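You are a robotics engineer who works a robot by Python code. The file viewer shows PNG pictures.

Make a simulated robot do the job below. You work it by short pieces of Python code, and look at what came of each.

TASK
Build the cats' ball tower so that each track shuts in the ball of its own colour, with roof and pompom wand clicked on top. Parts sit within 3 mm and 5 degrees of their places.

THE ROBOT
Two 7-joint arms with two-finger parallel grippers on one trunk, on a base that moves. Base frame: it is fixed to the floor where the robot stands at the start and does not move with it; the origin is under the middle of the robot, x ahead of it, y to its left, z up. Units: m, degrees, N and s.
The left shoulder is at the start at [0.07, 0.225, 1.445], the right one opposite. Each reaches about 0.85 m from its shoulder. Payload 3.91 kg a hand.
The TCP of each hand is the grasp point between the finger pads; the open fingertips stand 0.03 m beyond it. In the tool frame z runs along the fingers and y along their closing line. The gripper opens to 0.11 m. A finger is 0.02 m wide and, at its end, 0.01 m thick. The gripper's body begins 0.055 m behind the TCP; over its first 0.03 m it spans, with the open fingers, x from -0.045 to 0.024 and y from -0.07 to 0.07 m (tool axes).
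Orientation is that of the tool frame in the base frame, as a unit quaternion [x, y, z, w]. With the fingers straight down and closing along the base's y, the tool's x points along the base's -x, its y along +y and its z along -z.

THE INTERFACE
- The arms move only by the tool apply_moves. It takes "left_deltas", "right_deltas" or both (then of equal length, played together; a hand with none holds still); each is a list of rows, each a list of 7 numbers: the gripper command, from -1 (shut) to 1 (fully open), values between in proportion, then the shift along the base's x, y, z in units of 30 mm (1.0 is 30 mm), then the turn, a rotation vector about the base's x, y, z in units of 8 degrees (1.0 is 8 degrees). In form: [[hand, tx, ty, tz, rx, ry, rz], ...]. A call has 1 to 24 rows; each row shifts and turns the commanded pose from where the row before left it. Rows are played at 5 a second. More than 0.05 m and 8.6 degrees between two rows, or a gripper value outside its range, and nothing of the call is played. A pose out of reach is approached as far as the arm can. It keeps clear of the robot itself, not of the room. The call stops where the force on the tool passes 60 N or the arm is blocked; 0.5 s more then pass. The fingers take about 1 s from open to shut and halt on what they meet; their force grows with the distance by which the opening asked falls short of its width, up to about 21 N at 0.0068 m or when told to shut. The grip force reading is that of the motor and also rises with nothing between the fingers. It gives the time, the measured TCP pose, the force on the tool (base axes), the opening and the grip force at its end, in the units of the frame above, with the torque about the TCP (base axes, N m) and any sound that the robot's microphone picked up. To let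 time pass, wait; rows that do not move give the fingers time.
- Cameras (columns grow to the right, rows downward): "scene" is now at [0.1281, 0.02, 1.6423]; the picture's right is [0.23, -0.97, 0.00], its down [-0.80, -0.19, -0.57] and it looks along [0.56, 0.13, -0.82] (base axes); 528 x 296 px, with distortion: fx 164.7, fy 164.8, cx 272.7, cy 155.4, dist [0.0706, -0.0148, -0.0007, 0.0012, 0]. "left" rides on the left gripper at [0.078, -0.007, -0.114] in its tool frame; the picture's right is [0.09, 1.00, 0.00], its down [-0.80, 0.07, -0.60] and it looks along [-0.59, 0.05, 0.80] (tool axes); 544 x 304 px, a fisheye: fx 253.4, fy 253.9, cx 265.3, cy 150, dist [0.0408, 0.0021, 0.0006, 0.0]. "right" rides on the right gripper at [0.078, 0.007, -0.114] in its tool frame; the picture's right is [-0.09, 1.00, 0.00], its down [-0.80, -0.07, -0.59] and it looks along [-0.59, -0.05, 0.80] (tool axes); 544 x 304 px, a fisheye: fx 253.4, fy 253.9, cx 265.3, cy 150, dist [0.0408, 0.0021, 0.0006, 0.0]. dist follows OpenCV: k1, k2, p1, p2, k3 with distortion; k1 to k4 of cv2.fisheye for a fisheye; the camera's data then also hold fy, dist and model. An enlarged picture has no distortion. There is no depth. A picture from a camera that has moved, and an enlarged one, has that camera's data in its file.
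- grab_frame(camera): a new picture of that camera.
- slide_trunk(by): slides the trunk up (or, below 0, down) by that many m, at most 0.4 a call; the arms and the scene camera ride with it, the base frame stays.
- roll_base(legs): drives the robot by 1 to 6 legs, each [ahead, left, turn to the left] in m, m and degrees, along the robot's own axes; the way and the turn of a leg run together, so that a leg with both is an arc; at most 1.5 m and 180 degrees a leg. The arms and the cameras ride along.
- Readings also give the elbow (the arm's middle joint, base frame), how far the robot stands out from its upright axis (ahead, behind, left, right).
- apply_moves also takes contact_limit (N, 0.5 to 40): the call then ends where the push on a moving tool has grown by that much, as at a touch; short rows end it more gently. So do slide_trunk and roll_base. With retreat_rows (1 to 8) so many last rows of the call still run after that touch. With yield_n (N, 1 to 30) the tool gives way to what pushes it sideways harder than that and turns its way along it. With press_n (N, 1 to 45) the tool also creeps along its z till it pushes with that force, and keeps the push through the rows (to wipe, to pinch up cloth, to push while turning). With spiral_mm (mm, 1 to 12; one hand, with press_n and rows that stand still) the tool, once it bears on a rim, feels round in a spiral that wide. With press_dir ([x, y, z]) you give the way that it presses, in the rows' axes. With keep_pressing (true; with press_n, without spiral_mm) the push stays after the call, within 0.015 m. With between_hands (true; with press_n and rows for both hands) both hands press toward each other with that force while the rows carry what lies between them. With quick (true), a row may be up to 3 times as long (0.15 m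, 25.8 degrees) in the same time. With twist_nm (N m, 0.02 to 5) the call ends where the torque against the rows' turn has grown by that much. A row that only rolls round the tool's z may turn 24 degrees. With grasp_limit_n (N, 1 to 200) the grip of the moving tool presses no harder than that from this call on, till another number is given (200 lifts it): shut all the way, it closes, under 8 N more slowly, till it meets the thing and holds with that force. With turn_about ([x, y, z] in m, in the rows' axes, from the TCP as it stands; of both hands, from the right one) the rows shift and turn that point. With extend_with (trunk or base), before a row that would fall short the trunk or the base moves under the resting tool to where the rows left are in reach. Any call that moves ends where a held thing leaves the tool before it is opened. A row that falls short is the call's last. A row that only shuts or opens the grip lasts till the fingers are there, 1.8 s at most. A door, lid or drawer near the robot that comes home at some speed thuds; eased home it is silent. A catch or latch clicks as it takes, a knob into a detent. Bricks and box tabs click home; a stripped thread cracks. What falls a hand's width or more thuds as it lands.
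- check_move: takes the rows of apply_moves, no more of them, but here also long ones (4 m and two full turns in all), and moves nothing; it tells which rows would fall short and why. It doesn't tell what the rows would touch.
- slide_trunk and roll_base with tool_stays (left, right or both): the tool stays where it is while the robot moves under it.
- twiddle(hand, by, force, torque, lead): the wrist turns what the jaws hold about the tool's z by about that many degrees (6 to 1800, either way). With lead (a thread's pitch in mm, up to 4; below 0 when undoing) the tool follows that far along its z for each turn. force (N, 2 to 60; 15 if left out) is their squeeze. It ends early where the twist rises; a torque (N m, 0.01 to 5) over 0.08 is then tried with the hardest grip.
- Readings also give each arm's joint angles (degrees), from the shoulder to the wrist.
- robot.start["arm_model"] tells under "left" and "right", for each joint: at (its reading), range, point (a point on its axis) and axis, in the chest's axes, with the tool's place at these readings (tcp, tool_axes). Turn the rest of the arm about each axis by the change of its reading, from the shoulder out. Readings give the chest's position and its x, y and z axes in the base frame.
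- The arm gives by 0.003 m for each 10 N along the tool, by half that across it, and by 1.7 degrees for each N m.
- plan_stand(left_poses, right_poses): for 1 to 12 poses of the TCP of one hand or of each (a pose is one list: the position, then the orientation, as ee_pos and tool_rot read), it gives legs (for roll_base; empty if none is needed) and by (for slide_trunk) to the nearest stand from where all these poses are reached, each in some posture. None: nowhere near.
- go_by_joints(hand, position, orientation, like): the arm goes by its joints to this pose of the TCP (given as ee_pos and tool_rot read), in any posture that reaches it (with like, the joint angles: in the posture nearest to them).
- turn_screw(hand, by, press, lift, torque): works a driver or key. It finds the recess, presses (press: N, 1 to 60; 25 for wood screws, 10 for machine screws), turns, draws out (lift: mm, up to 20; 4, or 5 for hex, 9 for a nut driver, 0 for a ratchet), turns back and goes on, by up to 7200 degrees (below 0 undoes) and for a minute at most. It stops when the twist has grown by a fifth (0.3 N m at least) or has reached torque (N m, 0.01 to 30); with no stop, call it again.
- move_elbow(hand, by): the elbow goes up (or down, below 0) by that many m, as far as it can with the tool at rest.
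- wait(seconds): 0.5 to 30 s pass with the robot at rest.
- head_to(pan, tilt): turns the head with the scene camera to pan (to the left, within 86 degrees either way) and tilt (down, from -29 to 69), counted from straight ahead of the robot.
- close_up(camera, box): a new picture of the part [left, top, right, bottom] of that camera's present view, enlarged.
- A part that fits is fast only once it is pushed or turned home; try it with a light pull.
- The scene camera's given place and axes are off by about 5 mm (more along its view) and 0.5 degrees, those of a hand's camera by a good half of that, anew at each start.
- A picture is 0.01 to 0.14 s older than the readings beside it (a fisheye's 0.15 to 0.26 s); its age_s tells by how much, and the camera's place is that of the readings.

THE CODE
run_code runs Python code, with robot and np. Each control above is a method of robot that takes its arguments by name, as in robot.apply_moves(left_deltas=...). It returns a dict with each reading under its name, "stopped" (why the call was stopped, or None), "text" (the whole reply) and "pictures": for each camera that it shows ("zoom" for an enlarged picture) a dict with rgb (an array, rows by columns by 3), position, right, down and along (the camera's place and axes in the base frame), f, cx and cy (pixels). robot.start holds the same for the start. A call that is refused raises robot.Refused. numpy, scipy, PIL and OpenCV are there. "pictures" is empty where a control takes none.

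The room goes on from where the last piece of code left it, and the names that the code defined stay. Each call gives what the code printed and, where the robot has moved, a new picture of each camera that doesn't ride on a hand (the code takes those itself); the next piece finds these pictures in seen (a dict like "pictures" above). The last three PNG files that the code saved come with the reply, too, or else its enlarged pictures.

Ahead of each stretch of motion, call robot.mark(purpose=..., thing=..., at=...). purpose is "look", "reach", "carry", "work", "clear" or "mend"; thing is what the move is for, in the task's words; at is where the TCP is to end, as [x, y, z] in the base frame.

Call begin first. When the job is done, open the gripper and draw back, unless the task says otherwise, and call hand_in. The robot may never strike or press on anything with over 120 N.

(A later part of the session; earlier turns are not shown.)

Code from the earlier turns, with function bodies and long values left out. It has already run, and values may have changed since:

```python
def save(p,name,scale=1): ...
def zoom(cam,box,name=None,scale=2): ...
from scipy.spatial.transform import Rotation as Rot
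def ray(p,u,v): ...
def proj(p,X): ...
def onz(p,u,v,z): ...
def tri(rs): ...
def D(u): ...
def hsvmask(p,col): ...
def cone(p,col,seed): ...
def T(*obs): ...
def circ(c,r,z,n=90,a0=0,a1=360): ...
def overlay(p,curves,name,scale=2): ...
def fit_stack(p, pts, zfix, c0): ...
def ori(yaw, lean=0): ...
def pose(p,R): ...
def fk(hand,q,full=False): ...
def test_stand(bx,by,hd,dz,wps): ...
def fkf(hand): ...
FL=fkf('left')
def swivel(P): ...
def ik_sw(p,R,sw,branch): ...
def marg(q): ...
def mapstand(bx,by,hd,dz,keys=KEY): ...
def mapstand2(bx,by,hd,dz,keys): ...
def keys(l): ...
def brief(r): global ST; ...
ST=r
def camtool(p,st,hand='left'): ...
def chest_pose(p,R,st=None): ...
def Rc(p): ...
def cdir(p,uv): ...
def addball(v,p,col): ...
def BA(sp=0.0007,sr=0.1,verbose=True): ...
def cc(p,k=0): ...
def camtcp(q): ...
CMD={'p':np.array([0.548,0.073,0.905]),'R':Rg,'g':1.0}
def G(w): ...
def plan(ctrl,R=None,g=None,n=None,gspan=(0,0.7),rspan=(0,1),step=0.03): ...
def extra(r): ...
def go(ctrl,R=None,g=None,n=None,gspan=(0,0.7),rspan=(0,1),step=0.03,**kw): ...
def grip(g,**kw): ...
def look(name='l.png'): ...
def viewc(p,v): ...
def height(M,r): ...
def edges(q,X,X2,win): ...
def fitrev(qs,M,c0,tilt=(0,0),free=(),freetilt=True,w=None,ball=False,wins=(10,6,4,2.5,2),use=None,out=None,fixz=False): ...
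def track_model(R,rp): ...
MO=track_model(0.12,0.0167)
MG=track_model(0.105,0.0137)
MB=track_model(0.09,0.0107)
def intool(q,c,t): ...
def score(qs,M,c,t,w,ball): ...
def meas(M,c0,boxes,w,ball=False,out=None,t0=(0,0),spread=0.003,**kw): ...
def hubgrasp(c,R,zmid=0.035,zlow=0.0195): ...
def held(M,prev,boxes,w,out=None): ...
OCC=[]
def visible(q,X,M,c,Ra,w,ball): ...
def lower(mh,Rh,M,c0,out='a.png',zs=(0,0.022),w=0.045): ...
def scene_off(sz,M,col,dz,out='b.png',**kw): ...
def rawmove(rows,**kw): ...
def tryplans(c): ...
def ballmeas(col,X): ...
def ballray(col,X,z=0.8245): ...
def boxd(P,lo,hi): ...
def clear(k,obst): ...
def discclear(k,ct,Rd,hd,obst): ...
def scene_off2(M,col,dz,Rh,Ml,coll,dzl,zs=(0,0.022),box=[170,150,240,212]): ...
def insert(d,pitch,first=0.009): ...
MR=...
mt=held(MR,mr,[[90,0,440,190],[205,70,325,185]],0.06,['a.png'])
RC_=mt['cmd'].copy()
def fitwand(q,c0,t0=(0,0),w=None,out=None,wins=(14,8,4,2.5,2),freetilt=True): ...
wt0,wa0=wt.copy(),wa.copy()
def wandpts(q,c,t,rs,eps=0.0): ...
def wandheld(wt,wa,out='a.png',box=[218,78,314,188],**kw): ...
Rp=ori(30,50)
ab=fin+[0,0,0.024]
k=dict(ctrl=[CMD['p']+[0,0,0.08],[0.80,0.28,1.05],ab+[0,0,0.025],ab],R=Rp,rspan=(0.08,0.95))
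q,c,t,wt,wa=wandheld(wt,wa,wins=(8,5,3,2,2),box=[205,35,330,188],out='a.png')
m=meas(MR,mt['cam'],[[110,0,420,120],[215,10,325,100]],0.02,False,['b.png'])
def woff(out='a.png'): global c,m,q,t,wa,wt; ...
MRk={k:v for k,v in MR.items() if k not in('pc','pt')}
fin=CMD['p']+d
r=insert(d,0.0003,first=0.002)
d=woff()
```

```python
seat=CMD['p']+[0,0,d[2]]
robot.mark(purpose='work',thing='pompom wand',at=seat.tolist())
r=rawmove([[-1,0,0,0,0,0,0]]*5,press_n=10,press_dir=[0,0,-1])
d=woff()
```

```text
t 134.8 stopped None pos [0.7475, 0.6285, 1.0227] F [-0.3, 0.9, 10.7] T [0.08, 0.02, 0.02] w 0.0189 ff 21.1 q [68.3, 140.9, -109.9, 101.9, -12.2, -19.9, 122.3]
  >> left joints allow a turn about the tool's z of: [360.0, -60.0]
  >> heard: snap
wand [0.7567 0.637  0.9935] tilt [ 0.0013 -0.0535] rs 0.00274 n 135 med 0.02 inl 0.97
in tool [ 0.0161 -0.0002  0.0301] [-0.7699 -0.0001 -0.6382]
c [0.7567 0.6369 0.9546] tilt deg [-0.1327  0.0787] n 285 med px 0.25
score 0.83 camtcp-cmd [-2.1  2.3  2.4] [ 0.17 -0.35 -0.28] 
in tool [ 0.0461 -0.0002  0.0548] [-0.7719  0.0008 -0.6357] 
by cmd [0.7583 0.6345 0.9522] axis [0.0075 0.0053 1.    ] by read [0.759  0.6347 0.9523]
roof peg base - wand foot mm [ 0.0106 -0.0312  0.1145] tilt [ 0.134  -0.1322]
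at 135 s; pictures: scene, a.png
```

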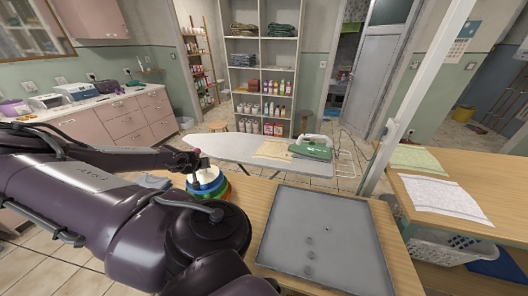

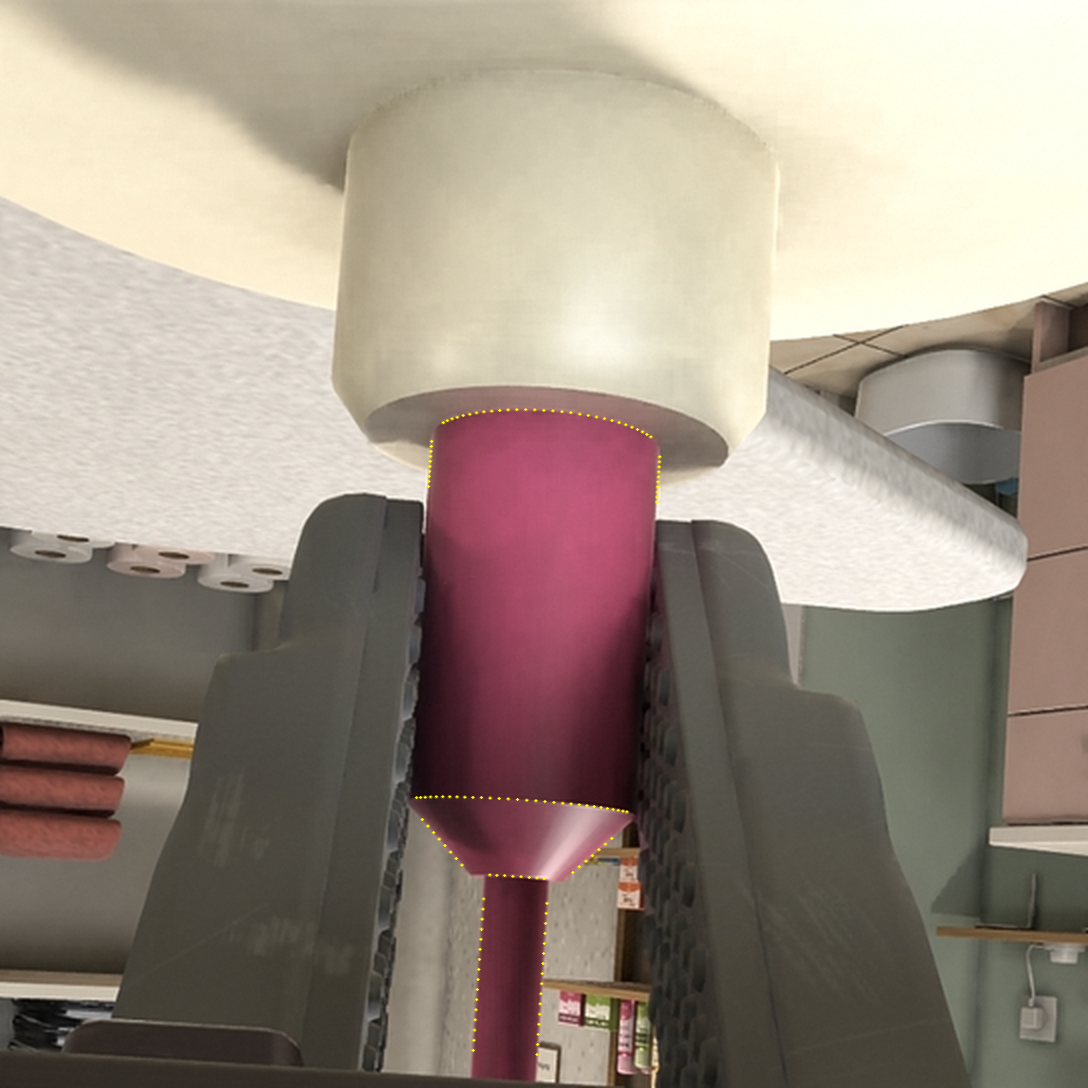

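```python
robot.mark(purpose='work',thing='pompom wand',at=(seat+[0,0,0.001]).tolist())
r=rawmove([[-1,0,0,0.002/0.03,0,0,0]]*3+[[-1,0,0,0,0,0,0]]*2);print(r.get('left_mean force'))
d=woff()
```

```text
t 135.9 stopped None pos [0.7477, 0.6286, 1.0228] F [0.1, 2.0, -1.3] T [0.1, -0.08, 0.02] w 0.0189 ff 20.8 q [68.0, 141.3, -109.4, 102.4, -12.7, -19.8, 122.5]
  >> left joints allow a turn about the tool's z of: [360.0, -60.0]
[0.76, 0.88, -2.06]
wand [0.757  0.6369 0.9934] tilt [-0.1423  0.2752] rs 0.00274 n 136 med 0.04 inl 0.96
in tool [ 0.0161 -0.0002  0.03  ] [-0.771   0.0002 -0.6368]
c [0.757  0.6369 0.9545] tilt deg [-0.0761  0.0707] n 285 med px 0.26
score 0.84 camtcp-cmd [-1.6  2.3 -3.7] [ 0.09 -0.1  -0.22] 
in tool [ 0.046  -0.0002  0.0549] [-0.7687  0.001  -0.6397] 
by cmd [0.7584 0.6346 0.9582] axis [0.003  0.0029 1.    ] by read [0.7588 0.6347 0.9523]
roof peg base - wand foot mm [0.0724 0.0367 0.1078] tilt [-0.0663  0.2046]
at 136 s; pictures: scene, a.png
```

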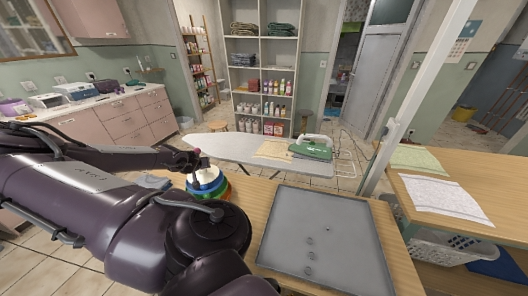

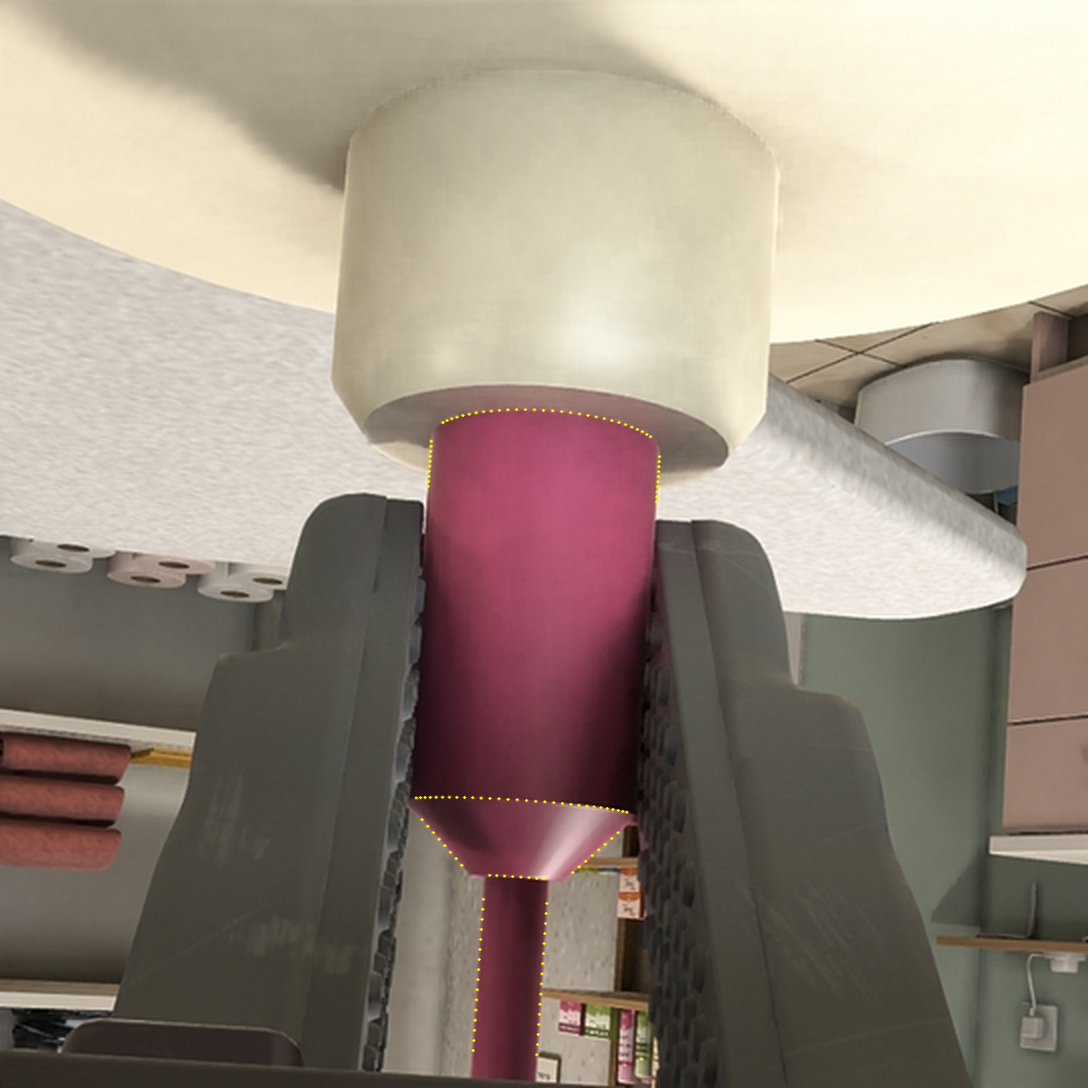

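```python
robot.mark(purpose='clear',thing='pompom wand',at=[0.65,0.5,1.06])
r=rawmove([[G(0.07),0,0,0,0,0,0]])
CMD['p']=seat+[0,0,0.001]
h=np.array([np.cos(np.radians(30)),np.sin(np.radians(30)),0]);top=np.array([0.758,0.6345,0.991]);C=[]
OB=[(top+[0,0,0.098],0.017),(top+[0,0,0.02],0.012),(top+[0,0,0.05],0.004),(top+[0,0,0.07],0.004),(top+[0,0,-0.014],0.021)]
for end,R in (([0.64,0.52,1.07],ori(35,22)),([0.66,0.45,1.06],ori(20,25)),([0.62,0.55,1.05],ori(30,20)),([0.68,0.40,1.03],ori(10,25))):
    C.append(dict(ctrl=[CMD['p']-0.085*h+[0,0,0.02],end],R=R,g=1,rspan=(0.1,1),step=0.022));print(clear(C[-1],OB))
tryplans(C)
```

```text
t 137.3 stopped None pos [0.7475, 0.6271, 1.024] F [0.0, -0.3, 0.1] T [0.0, -0.01, 0.01] w 0.0703 ff 0.1 q [67.8, 141.2, -108.9, 102.2, -13.6, -19.4, 122.8]
  >> left joints allow a turn about the tool's z of: [360.0, -60.0]
[0.011 0.023 0.034 0.038 0.019]
[0.011 0.023 0.033 0.038 0.019]
[0.012 0.024 0.034 0.038 0.02 ]
[0.011 0.023 0.033 0.038 0.019]
0 10 max step 0.021 4.0 left hand would fall short: row 7, 8, 9, 10 (row 7: joint 2, 7 at its end (1 is at the shoulder); short by 0.006 m and 1.0 degrees; another posture of the arm reaches the
1 12 max step 0.022 3.2 left hand would fall short: row 8, 9, 10, 11 (row 8: joint 2 at its end (1 is at the shoulder); short by 0.017 m and 2.0 degrees; another posture of the arm reaches the l
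2 9 max step 0.022 4.7 every row is in reach
3 14 max step 0.023 3.2 every row is in reach
at 137 s; pictures: scene
```

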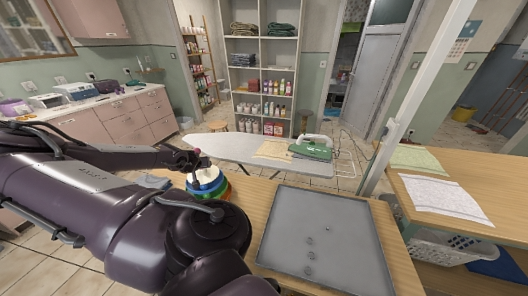

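```python
robot.mark(purpose='clear',thing='pompom wand',at=[0.62,0.55,1.05])
go(**C[2])
p=look()
qf=cc(zoom('left',[175,0,375,190],'a.png'))
res={};OCC[:]=[]
base=np.array([0.7572,0.6368,0.808])
for n,M,dz,Rr,zs in (('roof',MRk,0.146,0.075,(-0.001,0.003)),('blue',MB,0.096,0.09,(0.001,0.022)),('green',MG,0.048,0.105,(0.001,0.022)),('orange',MO,0,0.12,(0,0.022))):
    _,c_,t_=fitrev([qf],M,base+[0,0,dz],w=0.11,freetilt=False,wins=(7,4,3,2),use=None if n=='roof' else ['rimo','rimi']);res[n]=c_;OCC.append((c_,Rr,zs))
    if n=='roof': base=c_-[0,0,dz]
OCC[:]=[]
for n in res: print(n,np.round((res[n]-res['orange'])*1000,1))
sz=zoom('scene',[155,135,255,212],'b.png')
```

```text
t 139.6 stopped None pos [0.6192, 0.5502, 1.0509] F [-0.2, 0.0, 0.0] T [0.0, -0.01, -0.02] w 0.11 ff 0.1 q [-16.0, 146.8, -100.0, 120.3, 28.2, 7.6, 169.1]
  >> left joints allow a turn about the tool's z of: [350.0, 0.0]
  read-cmd mm [-0.8  0.2  0.9] deg [-0.03  0.21 -0.11]
c [0.7555 0.6375 0.9521] tilt deg [0. 0.] n 144 med px 0.25
c [0.7552 0.6372 0.9024] tilt deg [0. 0.] n 238 med px 0.25
c [0.755  0.637  0.8544] tilt deg [0. 0.] n 237 med px 0.24
c [0.7547 0.6368 0.8065] tilt deg [0. 0.] n 225 med px 0.24
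roof [  0.9   0.7 145.6]
blue [ 0.5  0.5 95.9]
green [ 0.3  0.3 47.9]
orange [0. 0. 0.]
at 140 s; pictures: scene, l.png, a.png, b.png
```

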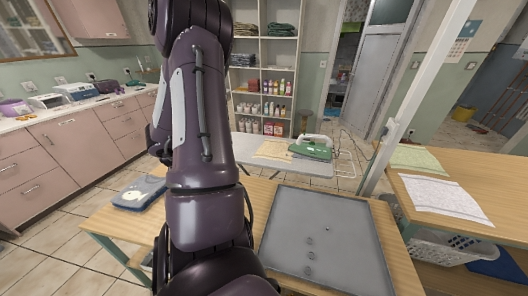

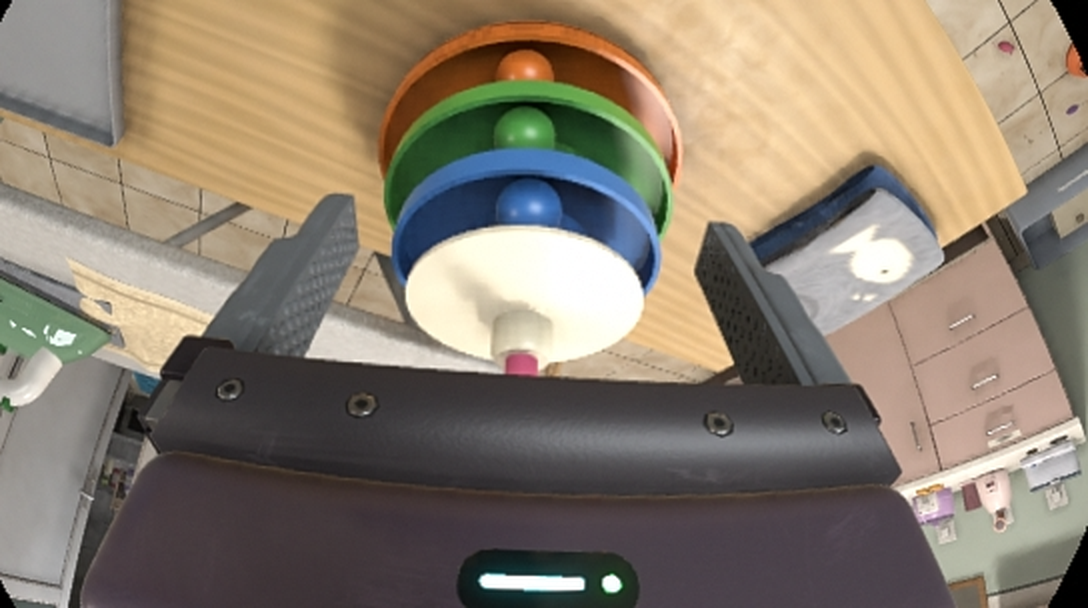

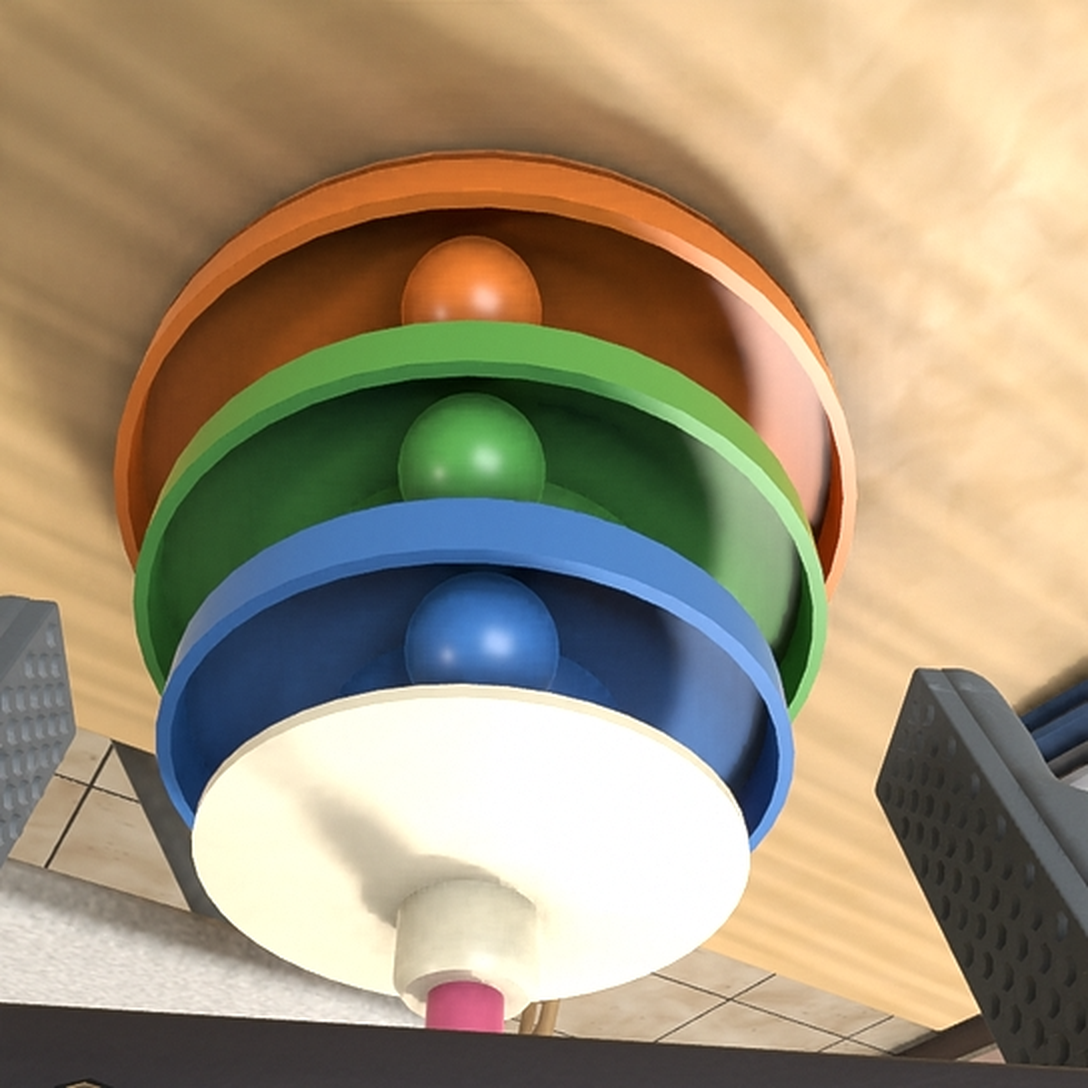

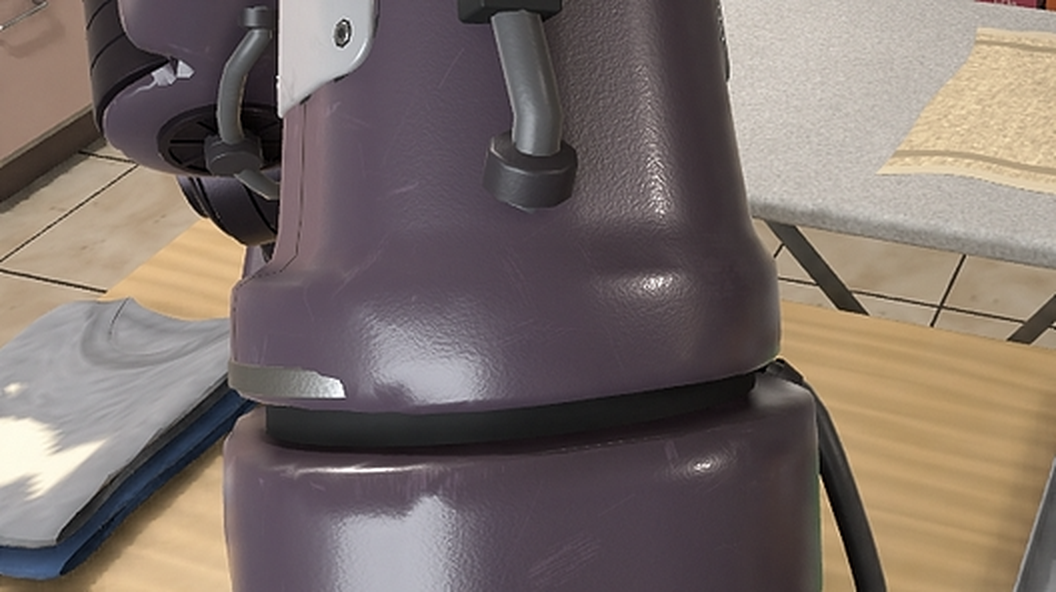

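Request:
hand_in()

```text
Handed in.
```

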